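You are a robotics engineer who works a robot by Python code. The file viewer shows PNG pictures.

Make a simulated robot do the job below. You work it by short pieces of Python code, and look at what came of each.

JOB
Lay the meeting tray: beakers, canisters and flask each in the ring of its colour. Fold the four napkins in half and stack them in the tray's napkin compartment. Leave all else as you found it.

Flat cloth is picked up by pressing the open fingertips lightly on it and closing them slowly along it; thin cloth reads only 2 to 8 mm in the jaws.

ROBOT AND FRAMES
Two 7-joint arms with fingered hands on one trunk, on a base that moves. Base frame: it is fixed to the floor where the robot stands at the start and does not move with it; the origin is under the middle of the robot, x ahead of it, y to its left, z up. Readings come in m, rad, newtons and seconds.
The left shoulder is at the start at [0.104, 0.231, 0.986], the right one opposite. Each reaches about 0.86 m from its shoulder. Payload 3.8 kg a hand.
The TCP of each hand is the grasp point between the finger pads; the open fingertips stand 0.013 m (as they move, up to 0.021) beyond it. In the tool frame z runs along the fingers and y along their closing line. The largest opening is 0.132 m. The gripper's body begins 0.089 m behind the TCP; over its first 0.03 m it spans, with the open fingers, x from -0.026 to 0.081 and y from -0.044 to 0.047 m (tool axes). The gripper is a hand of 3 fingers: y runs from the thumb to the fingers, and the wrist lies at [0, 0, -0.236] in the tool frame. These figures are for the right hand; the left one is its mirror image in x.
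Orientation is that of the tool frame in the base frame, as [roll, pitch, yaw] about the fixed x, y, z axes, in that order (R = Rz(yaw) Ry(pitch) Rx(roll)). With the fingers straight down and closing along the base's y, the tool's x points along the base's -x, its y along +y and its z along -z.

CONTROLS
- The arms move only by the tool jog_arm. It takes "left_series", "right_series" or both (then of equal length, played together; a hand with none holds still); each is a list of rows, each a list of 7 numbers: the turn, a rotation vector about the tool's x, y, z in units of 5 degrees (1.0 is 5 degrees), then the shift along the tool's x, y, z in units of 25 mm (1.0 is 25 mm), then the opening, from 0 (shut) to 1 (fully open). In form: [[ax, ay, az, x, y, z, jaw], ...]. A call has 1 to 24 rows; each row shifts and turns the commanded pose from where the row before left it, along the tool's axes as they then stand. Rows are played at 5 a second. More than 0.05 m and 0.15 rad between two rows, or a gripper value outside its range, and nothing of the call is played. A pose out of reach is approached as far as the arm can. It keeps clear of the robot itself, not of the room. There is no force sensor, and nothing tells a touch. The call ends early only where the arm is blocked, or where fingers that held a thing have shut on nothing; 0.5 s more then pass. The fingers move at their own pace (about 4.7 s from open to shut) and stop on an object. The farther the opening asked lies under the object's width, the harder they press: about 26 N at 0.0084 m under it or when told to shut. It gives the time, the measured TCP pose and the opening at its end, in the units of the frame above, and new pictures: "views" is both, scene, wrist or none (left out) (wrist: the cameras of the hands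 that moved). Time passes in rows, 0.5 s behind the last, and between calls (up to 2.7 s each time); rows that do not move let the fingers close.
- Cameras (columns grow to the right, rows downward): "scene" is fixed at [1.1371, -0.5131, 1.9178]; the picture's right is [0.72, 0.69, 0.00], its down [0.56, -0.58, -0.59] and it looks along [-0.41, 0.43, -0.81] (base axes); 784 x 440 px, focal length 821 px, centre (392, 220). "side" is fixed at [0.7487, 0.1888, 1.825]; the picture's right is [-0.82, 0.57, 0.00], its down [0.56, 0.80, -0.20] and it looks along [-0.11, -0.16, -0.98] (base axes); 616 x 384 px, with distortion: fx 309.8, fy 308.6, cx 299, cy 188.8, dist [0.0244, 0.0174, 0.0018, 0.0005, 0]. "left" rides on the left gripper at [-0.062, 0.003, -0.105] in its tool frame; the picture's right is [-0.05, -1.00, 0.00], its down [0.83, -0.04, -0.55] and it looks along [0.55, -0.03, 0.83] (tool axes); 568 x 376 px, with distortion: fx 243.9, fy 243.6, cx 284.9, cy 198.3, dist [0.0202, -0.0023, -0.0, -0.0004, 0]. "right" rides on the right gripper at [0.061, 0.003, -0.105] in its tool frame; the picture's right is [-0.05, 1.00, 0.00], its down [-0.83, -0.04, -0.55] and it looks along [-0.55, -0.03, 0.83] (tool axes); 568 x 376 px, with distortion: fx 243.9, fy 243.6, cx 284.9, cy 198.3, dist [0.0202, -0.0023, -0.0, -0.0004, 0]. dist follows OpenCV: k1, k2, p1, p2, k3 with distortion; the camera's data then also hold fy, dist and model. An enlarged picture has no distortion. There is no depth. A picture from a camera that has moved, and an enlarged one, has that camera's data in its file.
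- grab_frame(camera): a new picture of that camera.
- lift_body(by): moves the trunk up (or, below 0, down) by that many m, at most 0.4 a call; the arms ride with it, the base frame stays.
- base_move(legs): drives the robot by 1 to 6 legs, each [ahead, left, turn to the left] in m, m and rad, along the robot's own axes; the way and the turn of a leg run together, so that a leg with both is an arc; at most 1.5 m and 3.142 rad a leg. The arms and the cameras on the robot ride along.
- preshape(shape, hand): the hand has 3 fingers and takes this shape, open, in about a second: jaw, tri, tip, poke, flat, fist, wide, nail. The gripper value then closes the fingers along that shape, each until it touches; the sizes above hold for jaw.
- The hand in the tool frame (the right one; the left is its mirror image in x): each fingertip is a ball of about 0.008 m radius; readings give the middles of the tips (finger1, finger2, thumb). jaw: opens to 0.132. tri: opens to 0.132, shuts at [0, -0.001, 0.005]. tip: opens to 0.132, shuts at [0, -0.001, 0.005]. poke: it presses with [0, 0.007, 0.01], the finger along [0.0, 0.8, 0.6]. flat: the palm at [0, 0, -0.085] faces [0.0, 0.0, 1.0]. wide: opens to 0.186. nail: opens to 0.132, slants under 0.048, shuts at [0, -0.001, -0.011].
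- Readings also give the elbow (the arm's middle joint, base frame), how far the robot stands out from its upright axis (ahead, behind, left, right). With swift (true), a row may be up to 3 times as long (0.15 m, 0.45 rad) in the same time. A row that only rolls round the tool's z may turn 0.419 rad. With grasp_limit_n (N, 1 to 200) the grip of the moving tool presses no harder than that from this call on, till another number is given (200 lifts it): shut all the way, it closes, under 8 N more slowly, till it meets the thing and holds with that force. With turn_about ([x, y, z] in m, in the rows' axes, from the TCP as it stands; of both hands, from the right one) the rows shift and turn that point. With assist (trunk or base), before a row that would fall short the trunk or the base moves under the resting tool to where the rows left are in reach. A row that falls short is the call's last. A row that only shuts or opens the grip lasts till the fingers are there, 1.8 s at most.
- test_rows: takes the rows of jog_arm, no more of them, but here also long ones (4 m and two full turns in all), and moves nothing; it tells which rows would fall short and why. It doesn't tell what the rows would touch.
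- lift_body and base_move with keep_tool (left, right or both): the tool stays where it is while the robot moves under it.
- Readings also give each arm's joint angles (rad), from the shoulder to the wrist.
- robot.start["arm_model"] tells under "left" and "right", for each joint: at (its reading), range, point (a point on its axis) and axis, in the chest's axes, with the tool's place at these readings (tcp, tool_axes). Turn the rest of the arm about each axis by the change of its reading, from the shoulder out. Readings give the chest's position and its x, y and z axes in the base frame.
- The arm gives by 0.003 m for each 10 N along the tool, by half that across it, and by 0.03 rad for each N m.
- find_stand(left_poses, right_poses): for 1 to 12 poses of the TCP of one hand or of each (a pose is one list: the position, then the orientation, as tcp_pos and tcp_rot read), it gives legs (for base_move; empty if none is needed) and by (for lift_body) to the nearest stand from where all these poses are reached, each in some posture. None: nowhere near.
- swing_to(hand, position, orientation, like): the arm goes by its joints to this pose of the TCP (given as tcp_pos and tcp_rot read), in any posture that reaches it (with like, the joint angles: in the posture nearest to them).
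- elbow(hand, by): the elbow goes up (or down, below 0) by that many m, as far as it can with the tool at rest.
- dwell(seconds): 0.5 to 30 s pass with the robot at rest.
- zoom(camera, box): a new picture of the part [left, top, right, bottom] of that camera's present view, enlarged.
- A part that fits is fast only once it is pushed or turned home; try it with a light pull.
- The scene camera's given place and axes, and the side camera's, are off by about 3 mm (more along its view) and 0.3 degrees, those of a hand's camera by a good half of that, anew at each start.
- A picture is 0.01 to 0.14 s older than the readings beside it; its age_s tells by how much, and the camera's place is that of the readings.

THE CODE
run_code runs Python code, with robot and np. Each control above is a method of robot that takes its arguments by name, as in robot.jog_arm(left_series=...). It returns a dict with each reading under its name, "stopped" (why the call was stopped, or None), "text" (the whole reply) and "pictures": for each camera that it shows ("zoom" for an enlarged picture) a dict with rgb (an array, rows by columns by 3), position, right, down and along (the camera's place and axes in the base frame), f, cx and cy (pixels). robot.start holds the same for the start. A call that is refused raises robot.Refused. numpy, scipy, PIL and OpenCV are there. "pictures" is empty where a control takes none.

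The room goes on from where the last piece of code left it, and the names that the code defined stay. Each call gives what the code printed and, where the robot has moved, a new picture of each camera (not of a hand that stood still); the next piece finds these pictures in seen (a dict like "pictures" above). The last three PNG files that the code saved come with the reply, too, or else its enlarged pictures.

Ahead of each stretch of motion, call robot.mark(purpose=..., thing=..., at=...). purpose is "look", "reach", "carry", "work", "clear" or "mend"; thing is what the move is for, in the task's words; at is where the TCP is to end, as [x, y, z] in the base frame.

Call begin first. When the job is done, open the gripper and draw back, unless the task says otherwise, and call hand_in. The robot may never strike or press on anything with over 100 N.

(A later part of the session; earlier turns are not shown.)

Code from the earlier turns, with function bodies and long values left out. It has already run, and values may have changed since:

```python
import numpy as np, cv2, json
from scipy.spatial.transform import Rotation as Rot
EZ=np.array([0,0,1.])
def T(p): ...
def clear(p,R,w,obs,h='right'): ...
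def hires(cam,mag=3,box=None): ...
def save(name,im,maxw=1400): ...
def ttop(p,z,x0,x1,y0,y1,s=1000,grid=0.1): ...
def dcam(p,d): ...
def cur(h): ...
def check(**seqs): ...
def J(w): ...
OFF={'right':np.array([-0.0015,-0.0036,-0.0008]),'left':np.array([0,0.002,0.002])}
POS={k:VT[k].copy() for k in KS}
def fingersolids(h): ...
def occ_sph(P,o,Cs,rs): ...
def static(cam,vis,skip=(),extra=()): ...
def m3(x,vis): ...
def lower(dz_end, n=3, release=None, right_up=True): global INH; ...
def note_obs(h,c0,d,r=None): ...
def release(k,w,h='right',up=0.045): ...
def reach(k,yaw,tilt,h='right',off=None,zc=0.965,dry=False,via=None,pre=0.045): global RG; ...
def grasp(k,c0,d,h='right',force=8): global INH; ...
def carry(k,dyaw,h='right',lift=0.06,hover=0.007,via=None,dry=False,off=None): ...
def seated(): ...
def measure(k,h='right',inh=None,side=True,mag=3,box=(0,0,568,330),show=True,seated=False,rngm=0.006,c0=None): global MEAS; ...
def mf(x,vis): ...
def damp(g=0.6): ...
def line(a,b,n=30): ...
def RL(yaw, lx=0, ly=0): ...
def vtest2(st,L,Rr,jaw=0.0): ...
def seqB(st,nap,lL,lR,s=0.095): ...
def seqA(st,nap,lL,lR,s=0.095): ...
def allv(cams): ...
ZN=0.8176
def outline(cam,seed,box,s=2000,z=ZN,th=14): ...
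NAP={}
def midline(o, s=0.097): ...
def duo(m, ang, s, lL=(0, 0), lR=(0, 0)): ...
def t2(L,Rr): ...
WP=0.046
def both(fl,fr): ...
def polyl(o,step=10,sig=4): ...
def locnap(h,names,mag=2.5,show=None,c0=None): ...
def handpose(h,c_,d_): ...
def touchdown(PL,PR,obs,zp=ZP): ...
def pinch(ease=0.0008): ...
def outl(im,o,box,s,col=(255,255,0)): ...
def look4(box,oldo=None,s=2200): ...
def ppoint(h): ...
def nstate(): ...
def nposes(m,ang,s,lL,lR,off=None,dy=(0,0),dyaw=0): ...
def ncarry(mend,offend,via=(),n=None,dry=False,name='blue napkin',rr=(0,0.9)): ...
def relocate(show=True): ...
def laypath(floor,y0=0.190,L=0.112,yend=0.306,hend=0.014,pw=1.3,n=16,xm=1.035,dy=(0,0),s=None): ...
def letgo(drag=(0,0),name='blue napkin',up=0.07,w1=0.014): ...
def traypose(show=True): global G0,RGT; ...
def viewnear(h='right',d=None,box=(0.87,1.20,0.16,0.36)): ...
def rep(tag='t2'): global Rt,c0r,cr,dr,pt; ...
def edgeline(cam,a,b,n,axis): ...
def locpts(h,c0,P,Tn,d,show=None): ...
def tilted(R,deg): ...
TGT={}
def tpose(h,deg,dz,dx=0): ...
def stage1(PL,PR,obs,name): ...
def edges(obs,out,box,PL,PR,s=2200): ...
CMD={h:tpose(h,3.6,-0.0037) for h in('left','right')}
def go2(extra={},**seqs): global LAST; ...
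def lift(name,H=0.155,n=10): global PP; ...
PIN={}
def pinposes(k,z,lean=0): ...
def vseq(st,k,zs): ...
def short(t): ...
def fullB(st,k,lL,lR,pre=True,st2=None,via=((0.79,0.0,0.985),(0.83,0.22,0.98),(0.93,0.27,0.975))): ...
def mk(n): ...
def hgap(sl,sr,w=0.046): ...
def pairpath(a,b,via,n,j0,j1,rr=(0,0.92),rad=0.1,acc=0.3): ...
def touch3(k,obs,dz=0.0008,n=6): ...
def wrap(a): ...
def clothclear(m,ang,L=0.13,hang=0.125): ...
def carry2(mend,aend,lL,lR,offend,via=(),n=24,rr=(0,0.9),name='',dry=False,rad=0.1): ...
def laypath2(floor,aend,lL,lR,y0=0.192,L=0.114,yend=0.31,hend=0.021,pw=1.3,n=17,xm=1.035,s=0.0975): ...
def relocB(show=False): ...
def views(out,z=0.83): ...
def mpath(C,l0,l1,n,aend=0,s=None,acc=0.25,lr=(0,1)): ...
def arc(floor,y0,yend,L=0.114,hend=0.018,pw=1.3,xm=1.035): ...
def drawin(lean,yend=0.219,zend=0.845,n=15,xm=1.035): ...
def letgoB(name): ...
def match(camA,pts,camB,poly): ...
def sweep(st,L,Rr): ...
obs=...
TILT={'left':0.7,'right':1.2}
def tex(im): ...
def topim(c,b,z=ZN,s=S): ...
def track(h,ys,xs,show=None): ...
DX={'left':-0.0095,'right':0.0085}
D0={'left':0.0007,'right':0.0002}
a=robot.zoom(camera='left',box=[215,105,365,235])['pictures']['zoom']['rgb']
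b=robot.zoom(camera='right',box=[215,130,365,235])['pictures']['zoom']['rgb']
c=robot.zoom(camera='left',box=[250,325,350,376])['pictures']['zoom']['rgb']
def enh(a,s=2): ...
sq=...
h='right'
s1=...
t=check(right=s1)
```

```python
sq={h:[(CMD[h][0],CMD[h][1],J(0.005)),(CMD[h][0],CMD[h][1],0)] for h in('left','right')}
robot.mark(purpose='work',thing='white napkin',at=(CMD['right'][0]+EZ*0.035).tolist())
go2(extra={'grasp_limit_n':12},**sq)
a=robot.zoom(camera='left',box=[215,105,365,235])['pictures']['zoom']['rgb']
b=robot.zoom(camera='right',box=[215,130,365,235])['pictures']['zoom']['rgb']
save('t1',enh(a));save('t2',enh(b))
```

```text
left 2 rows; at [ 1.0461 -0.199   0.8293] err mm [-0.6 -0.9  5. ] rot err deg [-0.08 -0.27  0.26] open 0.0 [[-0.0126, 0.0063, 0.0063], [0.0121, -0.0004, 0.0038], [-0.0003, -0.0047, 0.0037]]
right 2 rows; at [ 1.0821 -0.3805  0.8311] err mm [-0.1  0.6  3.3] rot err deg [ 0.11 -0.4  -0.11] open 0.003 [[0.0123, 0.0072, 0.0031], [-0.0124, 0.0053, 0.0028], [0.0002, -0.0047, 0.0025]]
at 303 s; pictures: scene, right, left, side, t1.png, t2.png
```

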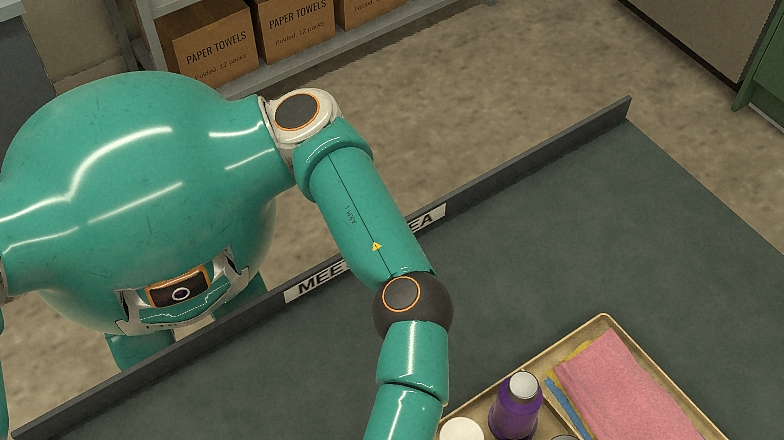

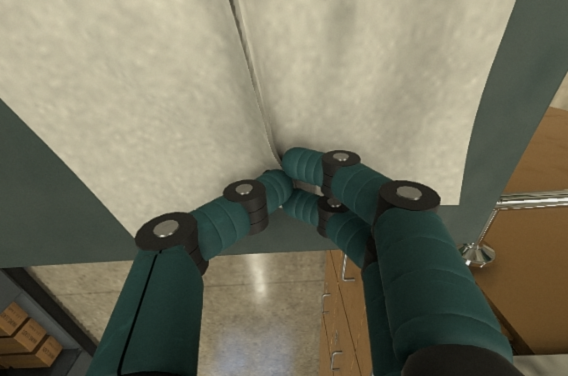

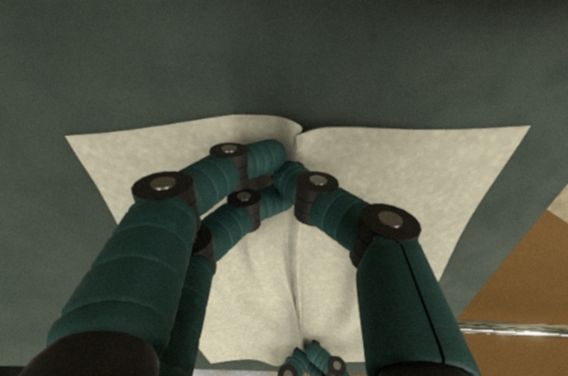

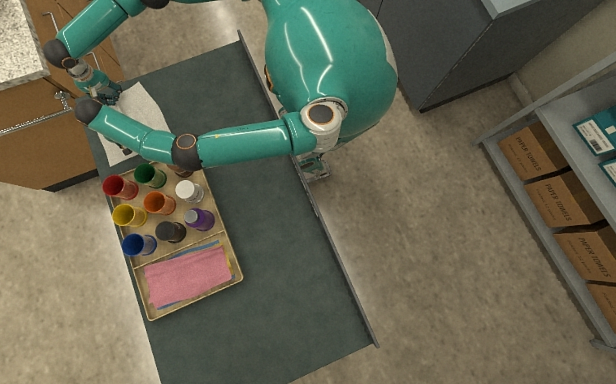

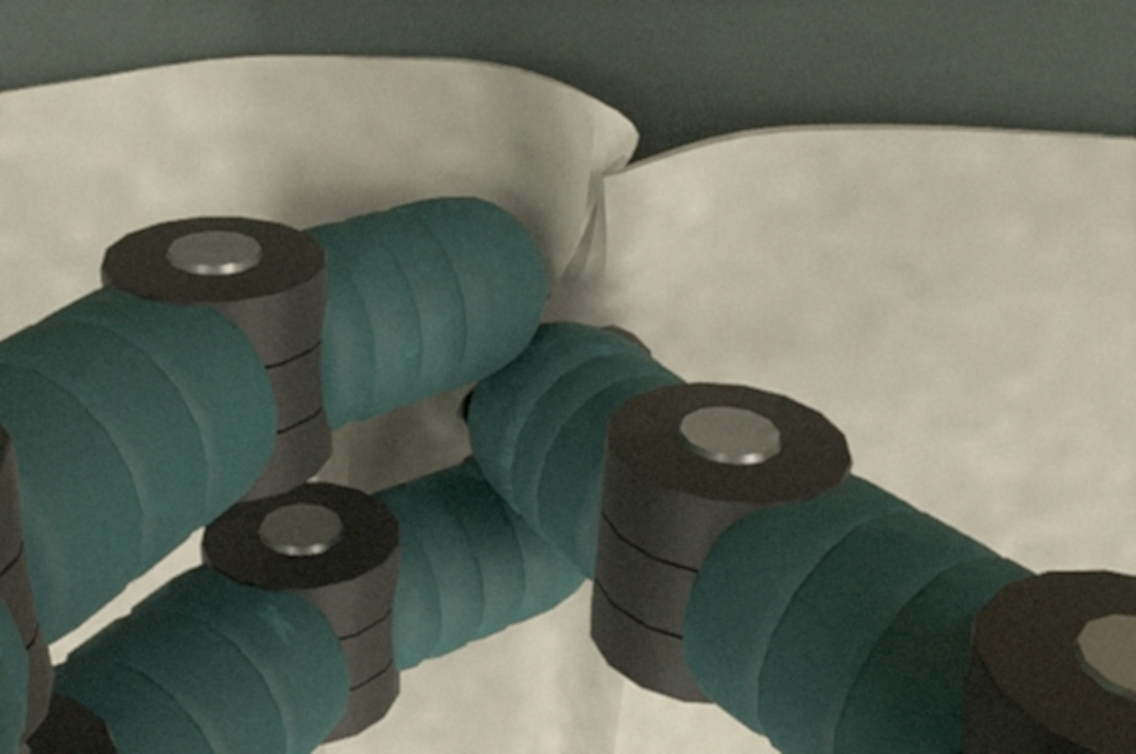

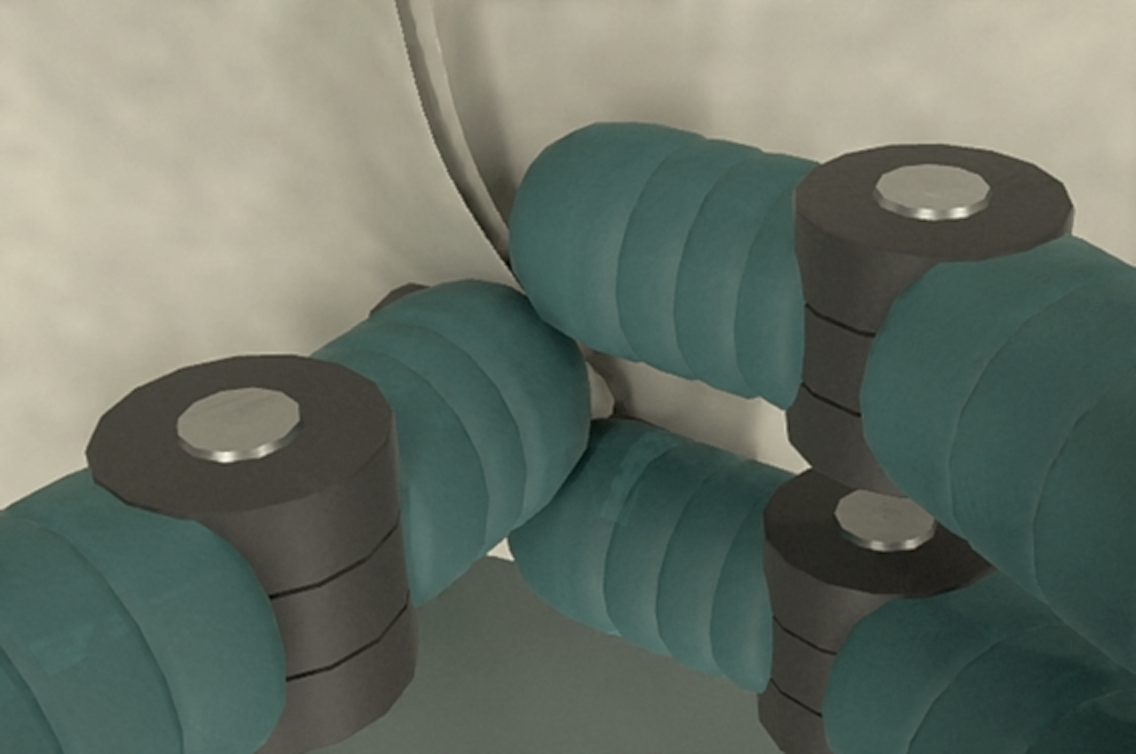

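```python
sq={h:[(CMD[h][0]+EZ*z,CMD[h][1],0) for z in(0.005,0.011,0.019,0.028,0.035)] for h in('left','right')}
robot.mark(purpose='work',thing='white napkin',at=sq['right'][-1][0].tolist())
go2(**sq)
save('t1',hires('left',2.5));save('t2',hires('right',2.5));save('t3',hires('side',5,(60,40,200,180)))
```

```text
left 5 rows; at [ 1.0464 -0.1991  0.8599] err mm [-0.3 -0.9  0.6] rot err deg [-0.09 -0.16  0.26] open 0.0 [[-0.0123, 0.0034, 0.0052], [0.012, 0.0016, 0.004], [0.0, -0.0029, 0.0029]]
right 5 rows; at [ 1.0822 -0.3817  0.8633] err mm [ 0.1 -0.6  0.5] rot err deg [-0.01 -0.18 -0.11] open 0.0 [[0.0123, 0.0039, 0.0023], [-0.0119, 0.0034, 0.003], [0.0003, -0.0021, 0.0007]]
at 305 s; pictures: scene, right, left, side, t1.png, t2.png, t3.png
```

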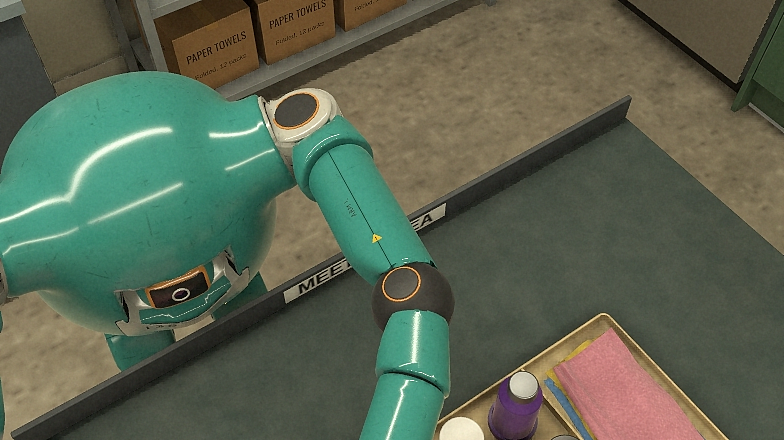

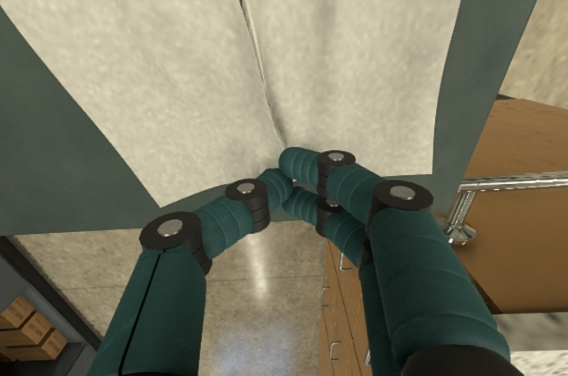

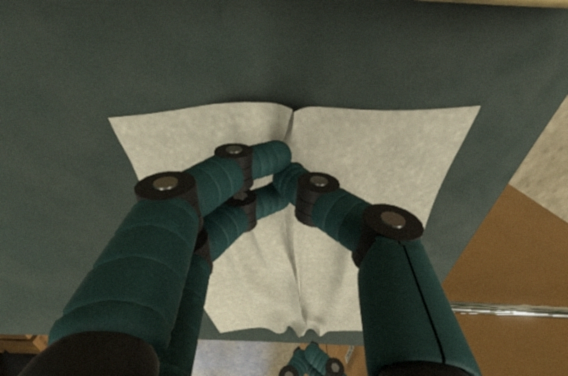

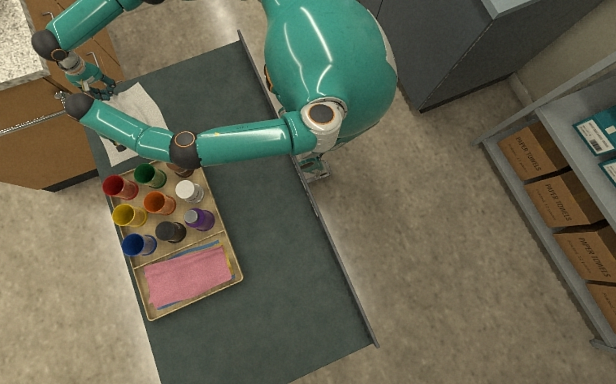

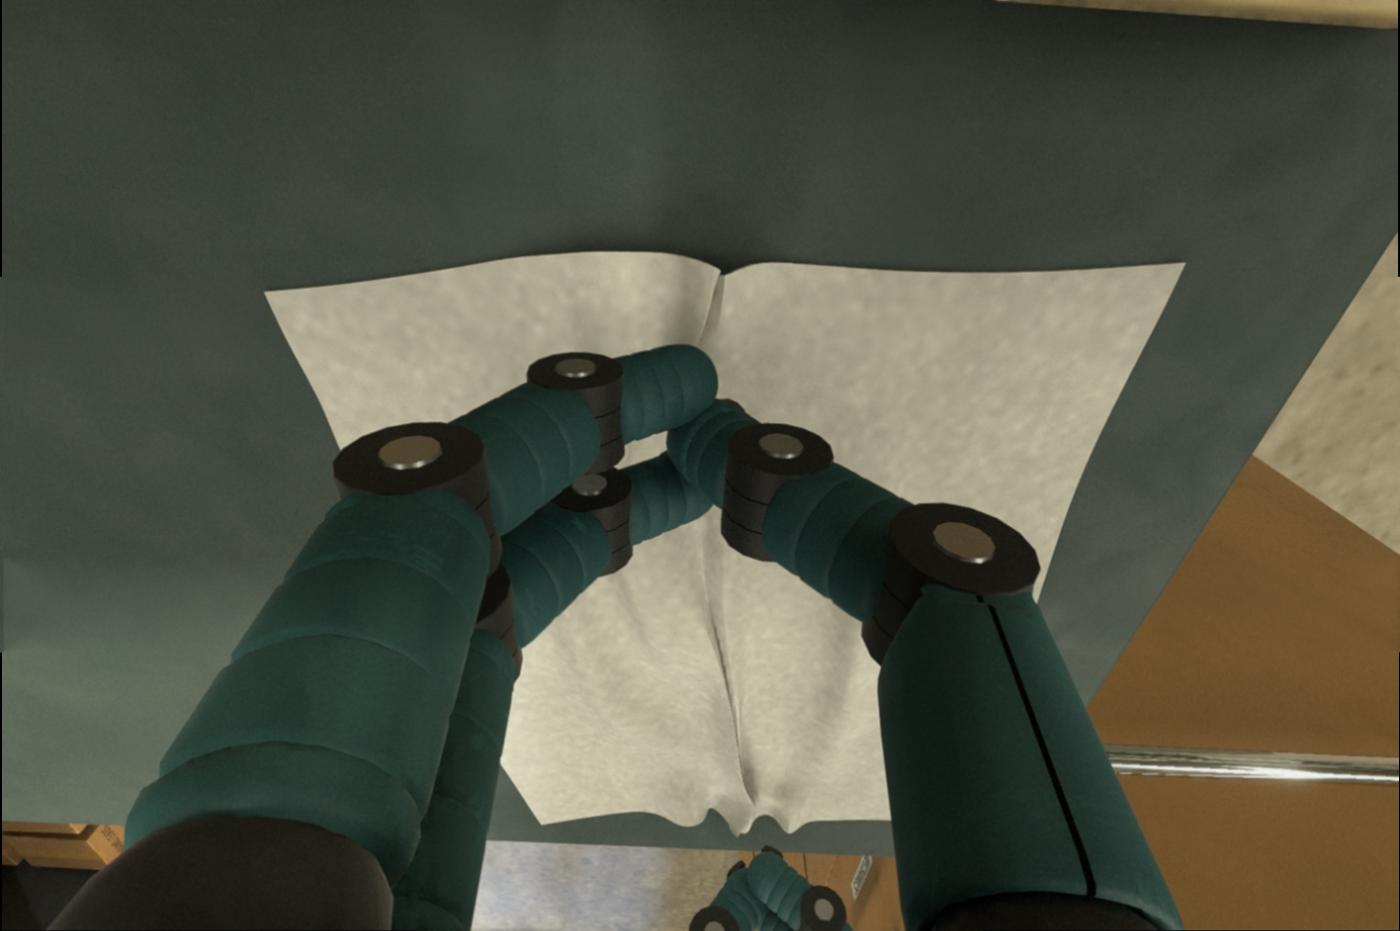

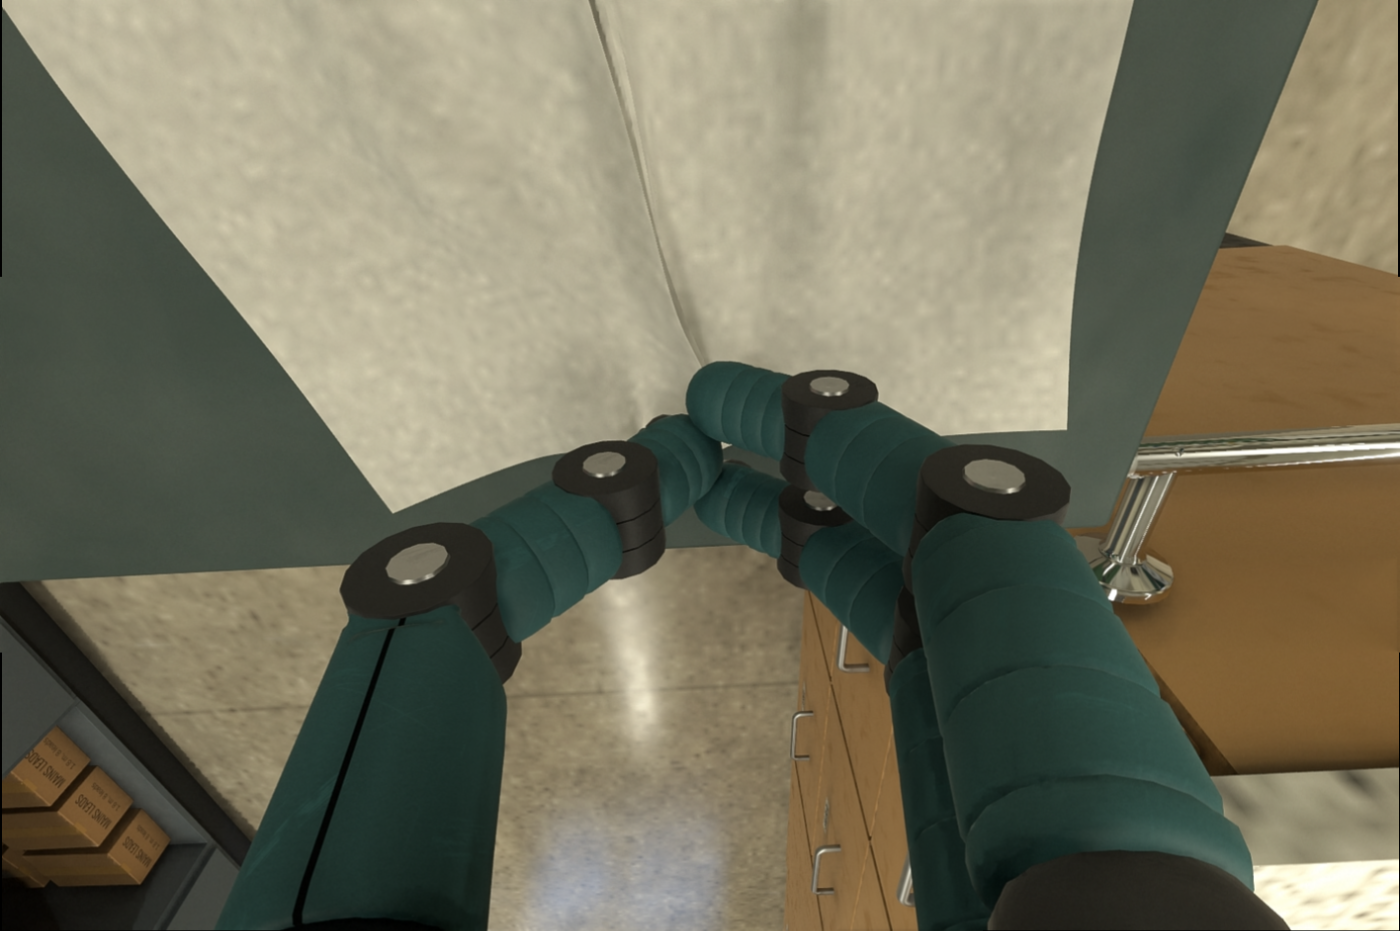

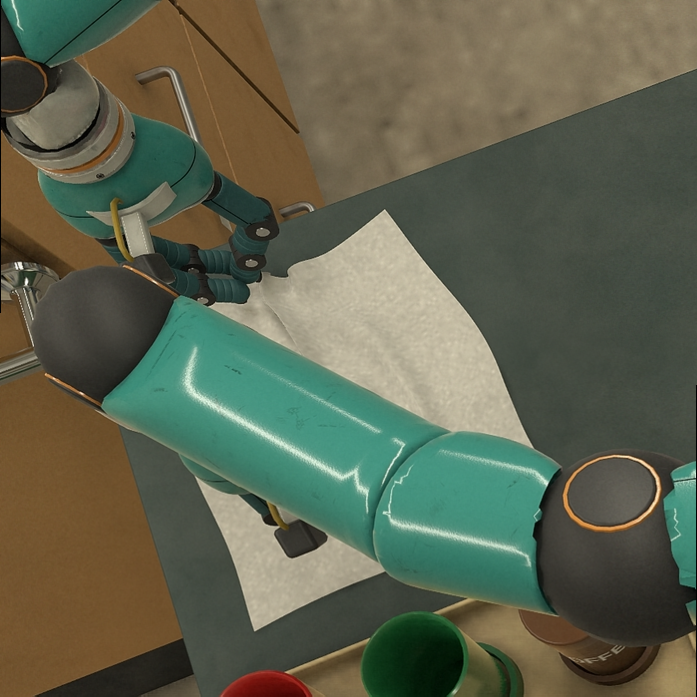

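```python
CL=dcam(hires('left',3),obs['left'][1]);CR=dcam(hires('right',3),obs['right'][1])
b=(0.92,1.21,-0.44,-0.14)
save('t1',ttop(CL,ZN,*b,3200,0.01));save('t2',ttop(CR,ZN,*b,3200,0.01))
a=robot.zoom(camera='left',box=[190,200,380,350])['pictures']['zoom']['rgb'];save('t3',enh(a))
print(WP,{h:T(cur(h)[0]+OFF[h]) for h in OFF})
```

```text
0.046 {'right': array([ 1.0825, -0.3901,  0.8624]), 'left': array([ 1.0489, -0.1964,  0.863 ])}
at 305 s; pictures: t1.png, t2.png, t3.png
```

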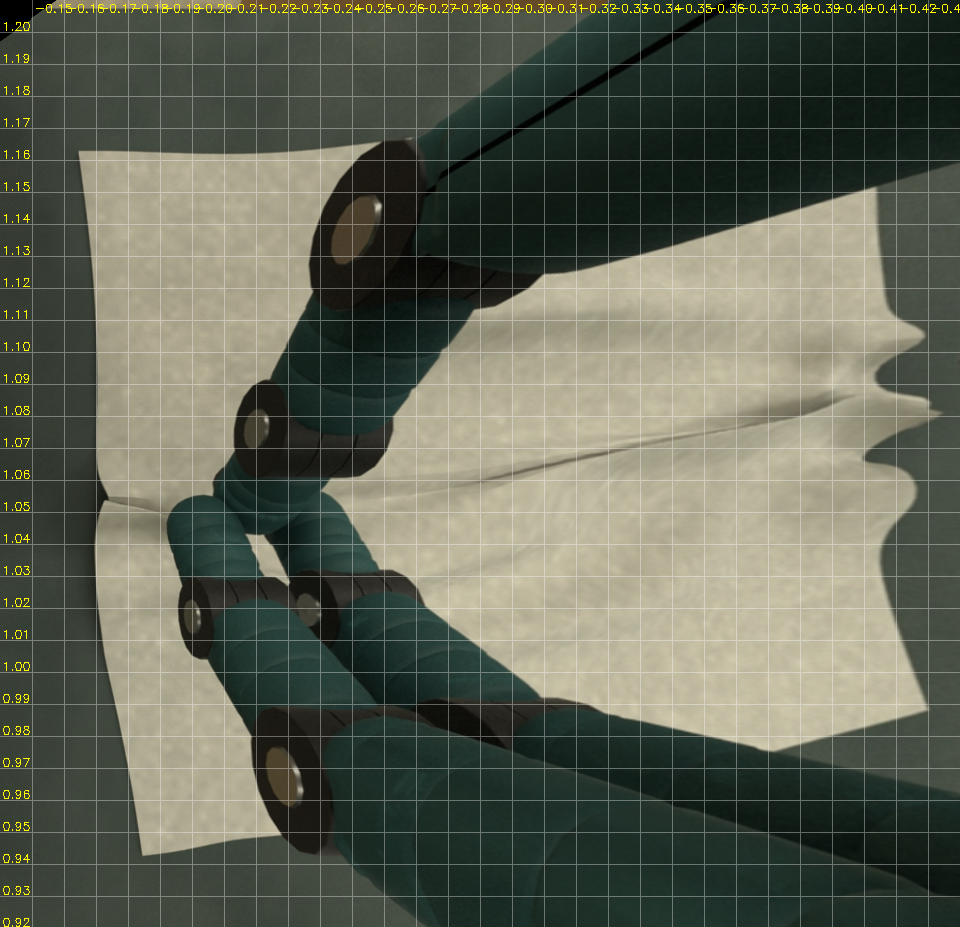

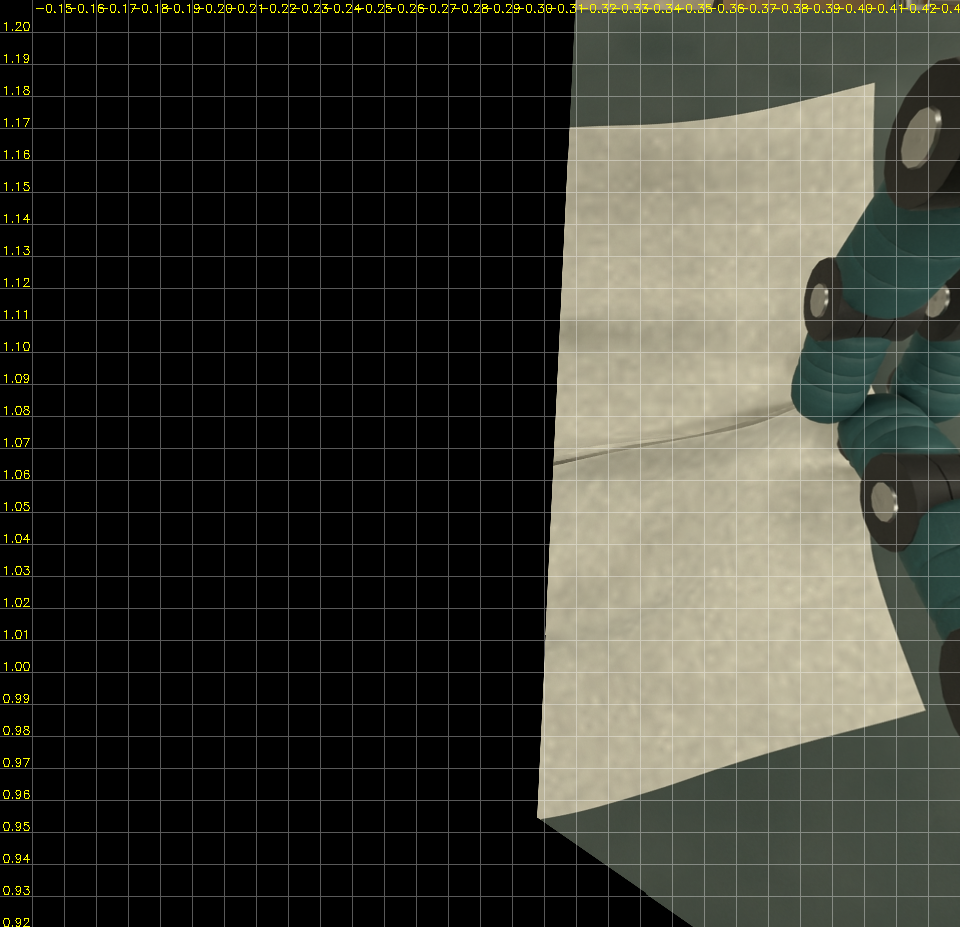

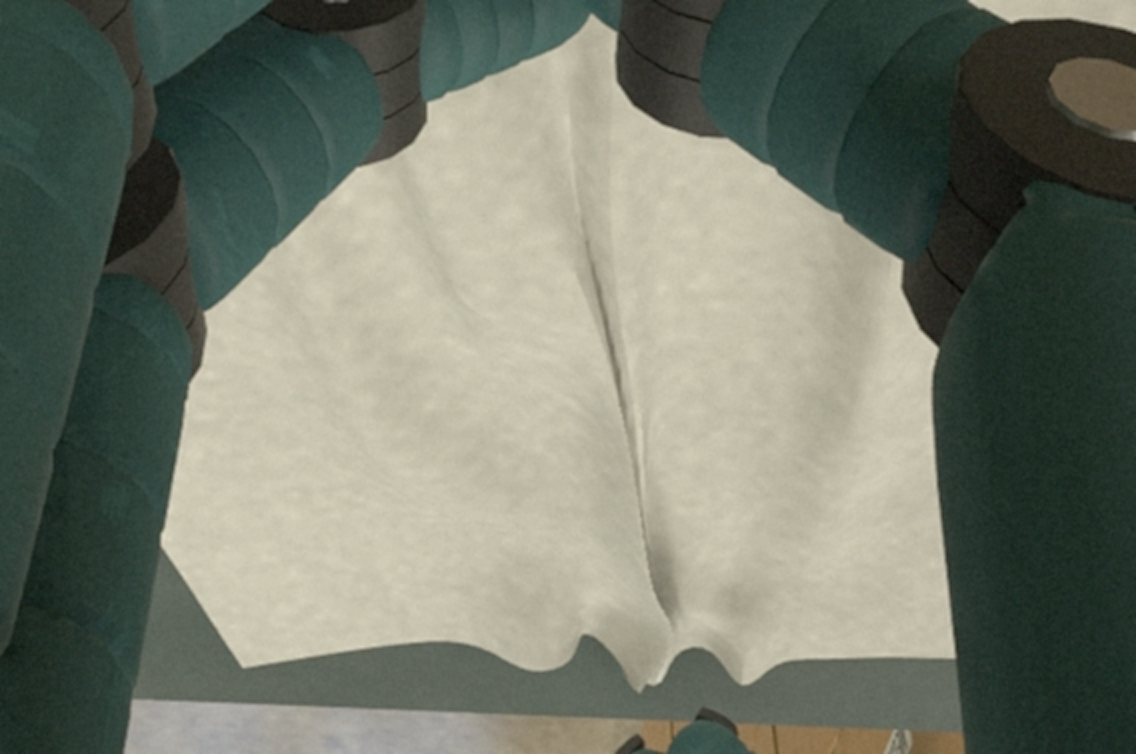

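```python
CL6=dcam(hires('left',6,(230,215,370,345)),obs['left'][1]);CR6=dcam(hires('right',5,(170,0,370,170)),obs['right'][1])
b=(1.02,1.13,-0.385,-0.312);s=4000
zs=np.arange(0,0.026,0.001);sc=[]
def tex2(im):
    g=cv2.cvtColor(im,cv2.COLOR_RGB2GRAY).astype(np.float32)
    return cv2.GaussianBlur(g,(0,0),sigmaX=3,sigmaY=1.5)-cv2.GaussianBlur(g,(0,0),sigmaX=16,sigmaY=1.5)
for z in zs:
    A=tex2(topim(CL6,b,ZN+z,s))[:,20:-50];C=tex2(topim(CR6,b,ZN+z,s))[:,20:-50]
    k=np.ones(9)
    n=np.convolve((A*C).sum(1),k,'same');d=np.sqrt(np.convolve((A*A).sum(1),k,'same')*np.convolve((C*C).sum(1),k,'same'))
    sc.append(n/np.maximum(d,1e-6))
sc=np.array(sc)
for i in range(4,sc.shape[1],10): print('%.4f h=%.0f (%.2f)'%(b[1]-i/s,zs[sc[:,i].argmax()]*1000,sc[:,i].max()),end=' | ')
save('t1',enh(CL6['rgb'],1));save('t2',enh(CR6['rgb'],1));save('t3',hires('side',6,(85,70,185,140)))
```

```text
1.1290 h=3 (0.74) | 1.1265 h=9 (0.72) | 1.1240 h=14 (0.65) | 1.1215 h=19 (0.82) | 1.1190 h=21 (0.23) | 1.1165 h=19 (0.37) | 1.1140 h=19 (0.24) | 1.1115 h=15 (0.16) | 1.1090 h=3 (0.21) | 1.1065 h=2 (0.23) | 1.1040 h=2 (0.25) | 1.1015 h=0 (0.39) | 1.0990 h=1 (0.44) | 1.0965 h=1 (0.48) | 1.0940 h=1 (0.37) | 1.0915 h=1 (0.32) | 1.0890 h=1 (0.16) | 1.0865 h=0 (0.42) | 1.0840 h=1 (0.52) | 1.0815 h=1 (0.57) | 1.0790 h=1 (0.58) | 1.0765 h=1 (0.74) | 1.0740 h=1 (0.33) | 1.0715 h=0 (0.62) | 1.0690 h=0 (0.75) | 1.0665 h=1 (0.77) | 1.0640 h=3 (0.62) | 1.0615 h=3 (0.28) | 1.0590 h=3 (0.60) | 1.0565 h=2 (0.54) | 1.0540 h=2 (0.39) | 1.0515 h=2 (0.44) | 1.0490 h=14 (0.21) | 1.0465 h=1 (0.57) | 1.0440 h=2 (0.43) | 1.0415 h=4 (0.33) | 1.0390 h=5 (0.30) | 1.0365 h=11 (0.17) | 1.0340 h=3 (0.45) | 1.0315 h=15 (0.22) | 1.0290 h=1 (0.29) | 1.0265 h=17 (0.21) | 1.0240 h=25 (0.34) | 1.0215 h=20 (0.25) |
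at 305 s; pictures: t1.png, t2.png, t3.png
```

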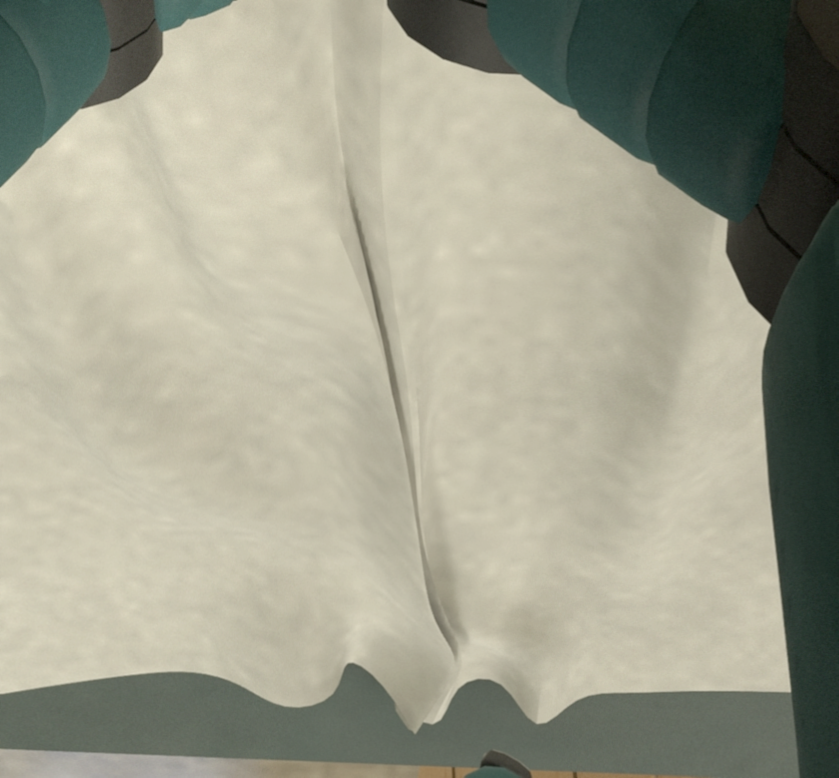

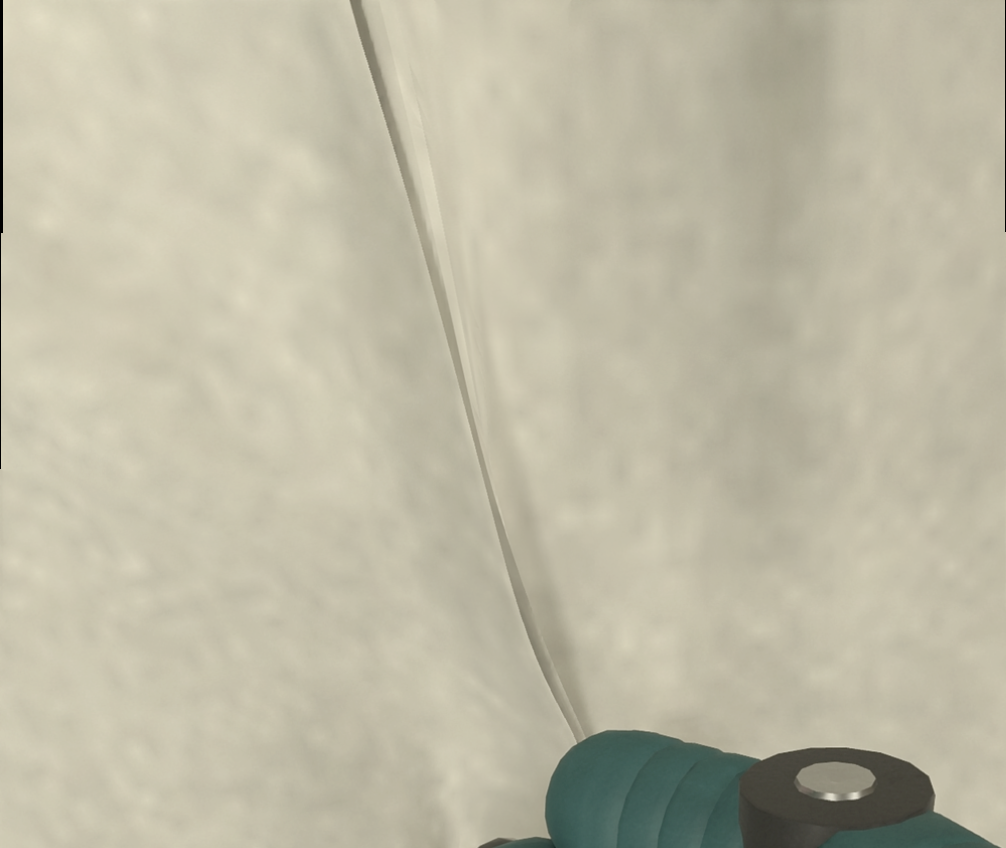

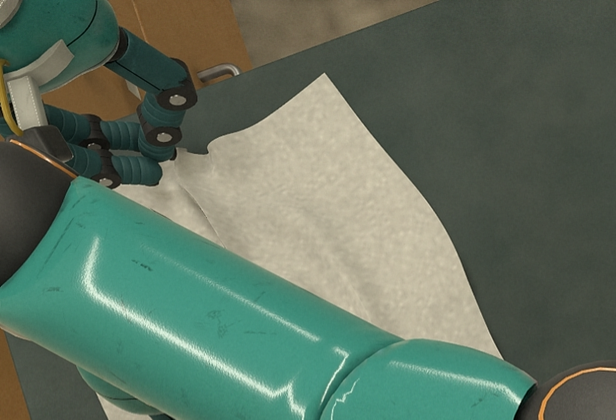

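```python
PL=np.array([1.0535,-0.190]);PR=np.array([1.0800,-0.379]);ang=np.degrees(np.arctan2(*(PL-PR)[::-1]));print(ang,np.linalg.norm(PL-PR))
PIN['white']=[PL,PR]
for h,P,Rg in(('left',PL,RL(ang)),('right',PR,RL(ang-180))): TGT[h]=(P,Rg,TGT[h][2])
TILT={'left':0.35,'right':0.45};WL={'left':0.016,'right':0.0135};WS={'left':0.040,'right':0.049}
sq={}
for h in TILT:
    p,R=CMD[h];p1,R1=tpose(h,TILT[h],0.0006);rv=Rot.from_matrix(R.T@R1).as_rotvec();dp=p1-p
    ws=[0.027]*5+[WL[h]]*5
    sq[h]=[(p+dp*[u,u,v],R@Rot.from_rotvec(rv*u).as_matrix(),J(w)) for (u,v),w in zip(((.08,.04),(.25,.11),(.48,.2),(.72,.3),(.92,.41),(1,.53),(1,.66),(1,.79),(1,.92),(1,1)),ws)]
t=check(**sq);cl=min((clear(pp+OFF[h],RR_,0.05,POS,h) for h,s_ in sq.items() for pp,RR_,jj in s_),key=lambda x:x[0]);g=hgap(sq['left'],sq['right'],0.05).min();print(t,cl,g)
if 'every row' in t and cl[0]>0.012 and g>0.012:
    robot.mark(purpose='mend',thing='white napkin',at=sq['right'][-1][0].tolist())
    go2(**sq)
    sq={h:[tpose(h,TILT[h],0.0006)+(J(WL[h]+(WS[h]-WL[h])*u),) for u in np.linspace(0,1,8)[1:]] for h in TILT}
    go2(**sq)
    edges(obs,[],(0.92,1.21),*PIN['white'],3200)
```

```text
97.9815030368807 0.1908487621128311
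every row is in reach (np.float64(0.02160337765337165), 'green') 0.058
left 10 rows; at [ 1.0513 -0.1935  0.8283] err mm [ 0.3 -0.8  2.5] rot err deg [ 0.05 -0.11 -0.02] open 0.0161 [[-0.0119, 0.0131, 0.0054], [0.0123, 0.0146, 0.0046], [0.0006, -0.0154, 0.0034]]
right 10 rows; at [ 1.0795 -0.371   0.8317] err mm [-0.1 -0.3  1.9] rot err deg [ 0.02 -0.14  0.08] open 0.0128 [[0.0121, 0.0136, 0.005], [-0.0124, 0.0119, 0.0056], [-0.0002, -0.014, 0.0034]]
left 7 rows; at [ 1.0518 -0.1932  0.8291] err mm [ 0.7 -0.6  3.3] rot err deg [-0.08 -0.01 -0.02] open 0.043 [[-0.0116, 0.031, 0.005], [0.0122, 0.0277, 0.0048], [-0.0002, -0.0304, 0.0037]]
right 7 rows; at [ 1.0795 -0.3707  0.8318] err mm [-0.1 -0.   2. ] rot err deg [ 0.01 -0.08  0.08] open 0.0512 [[0.0123, 0.0339, 0.0049], [-0.0129, 0.0305, 0.0051], [-0.0003, -0.0364, 0.003]]
at 312 s; pictures: scene, right, left, side, h_left.png, h_right.png, t1.png
```

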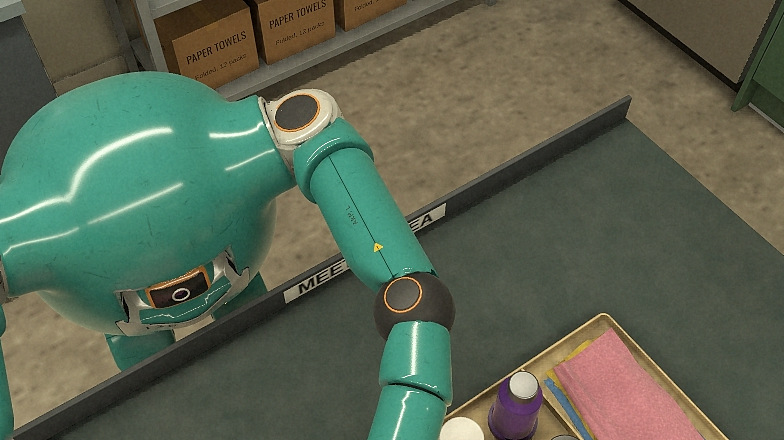

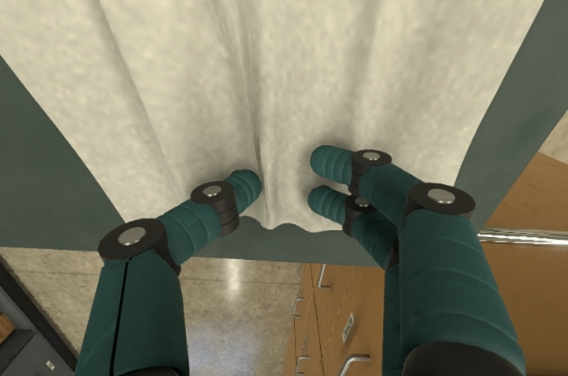

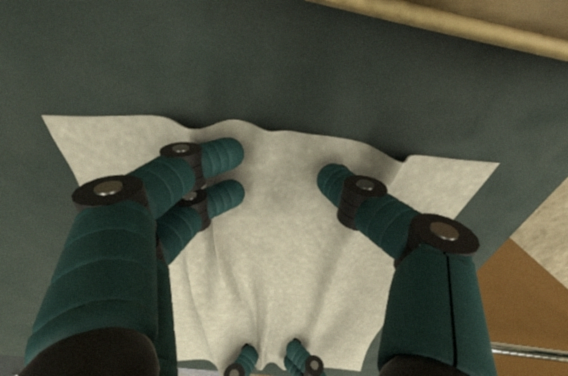

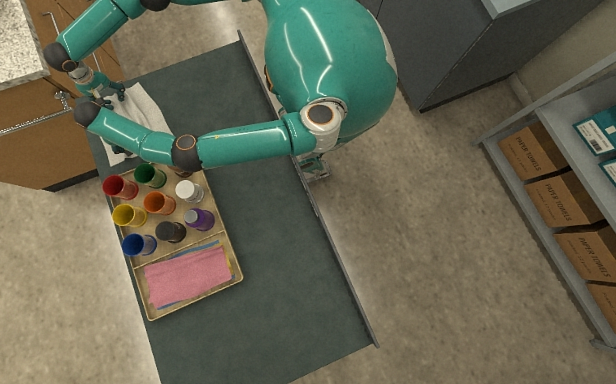

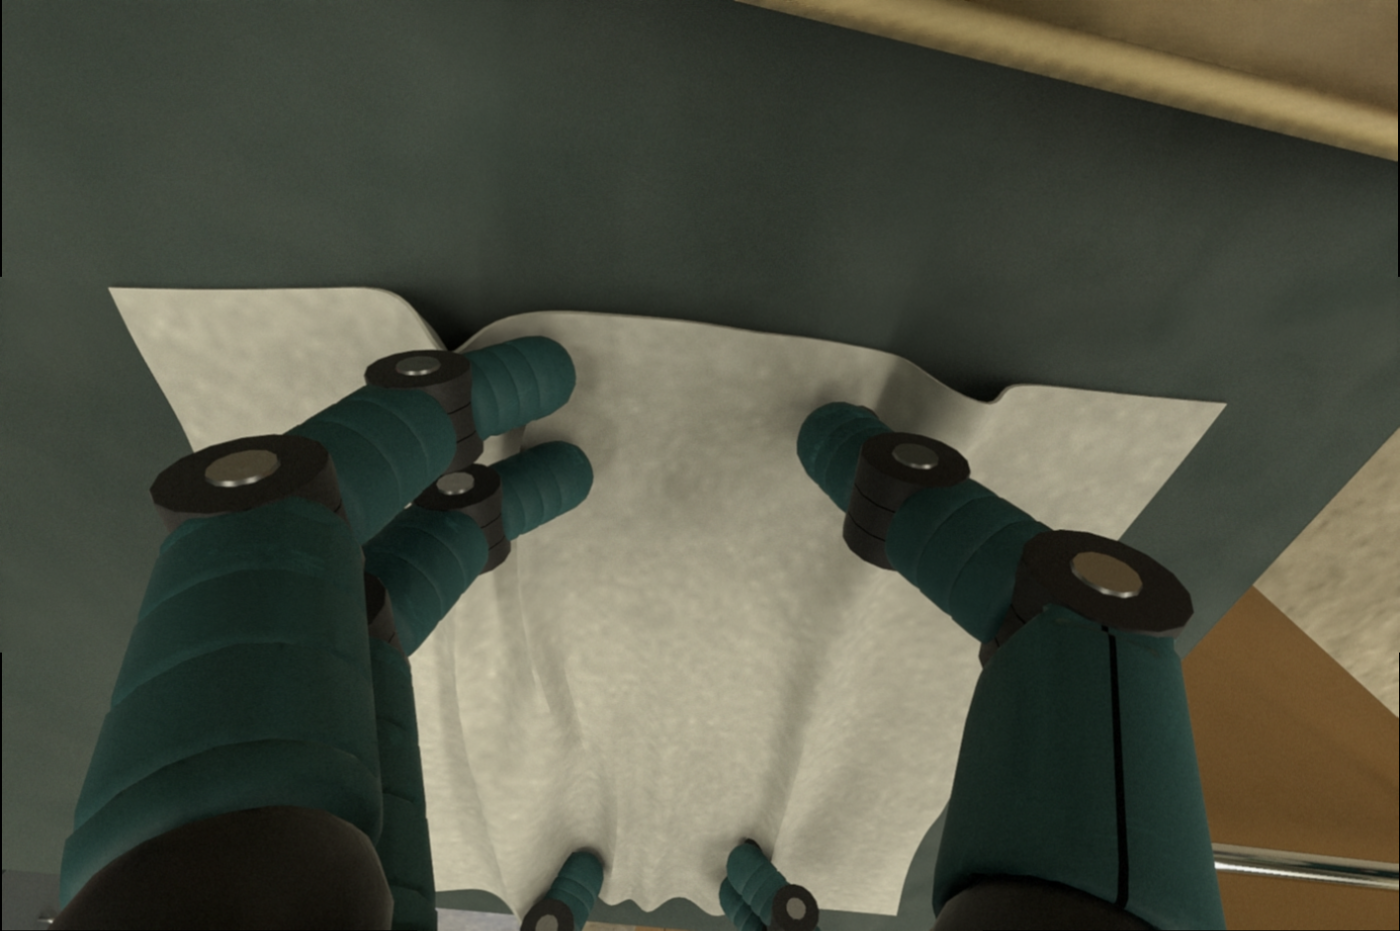

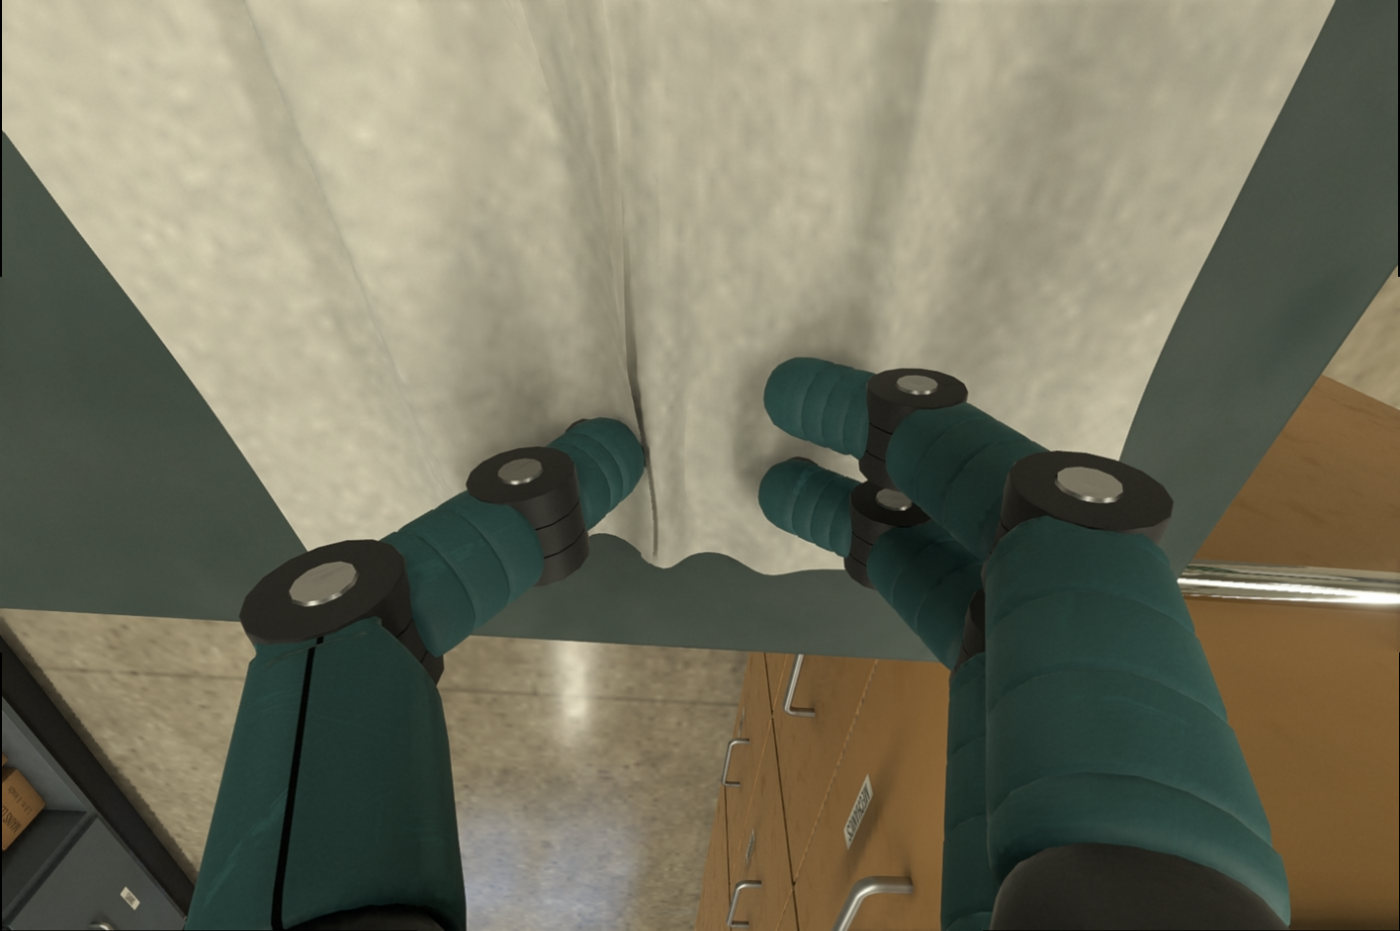

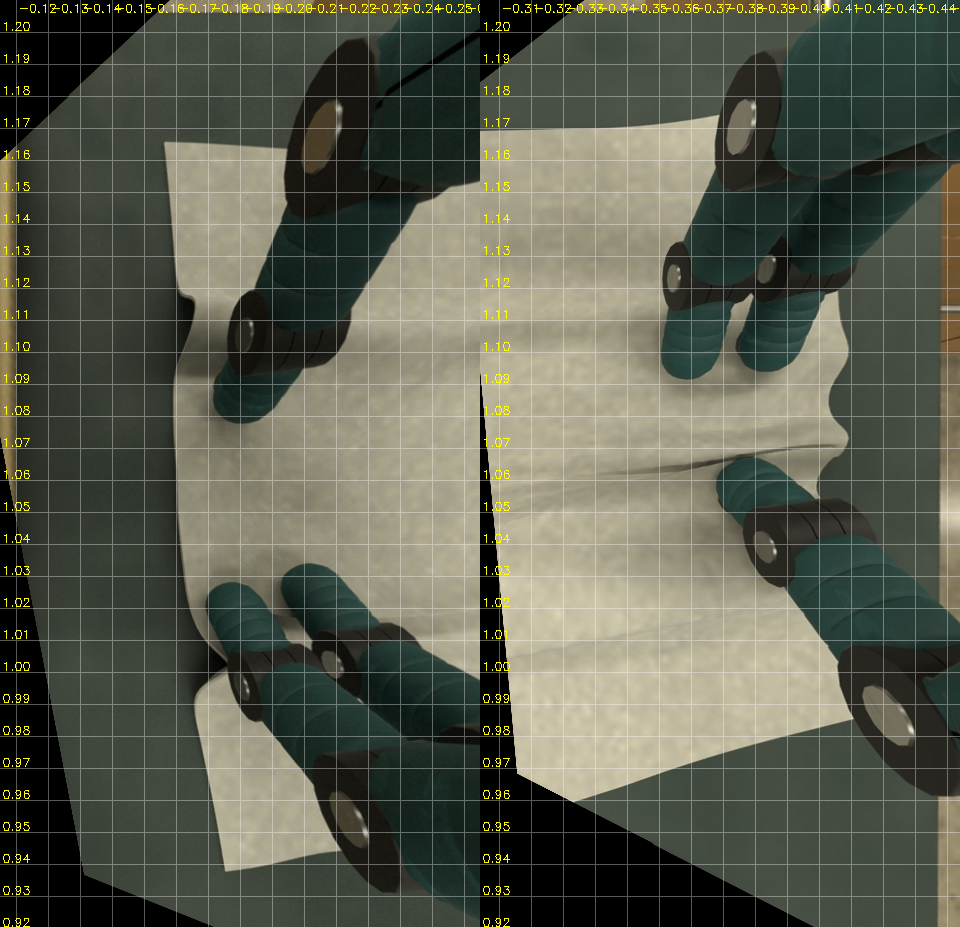

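```python
edges(obs,[],(0.92,1.21),*PIN['white'],3200)
```

```text
at 312 s; pictures: h_left.png, h_right.png, t1.png
```

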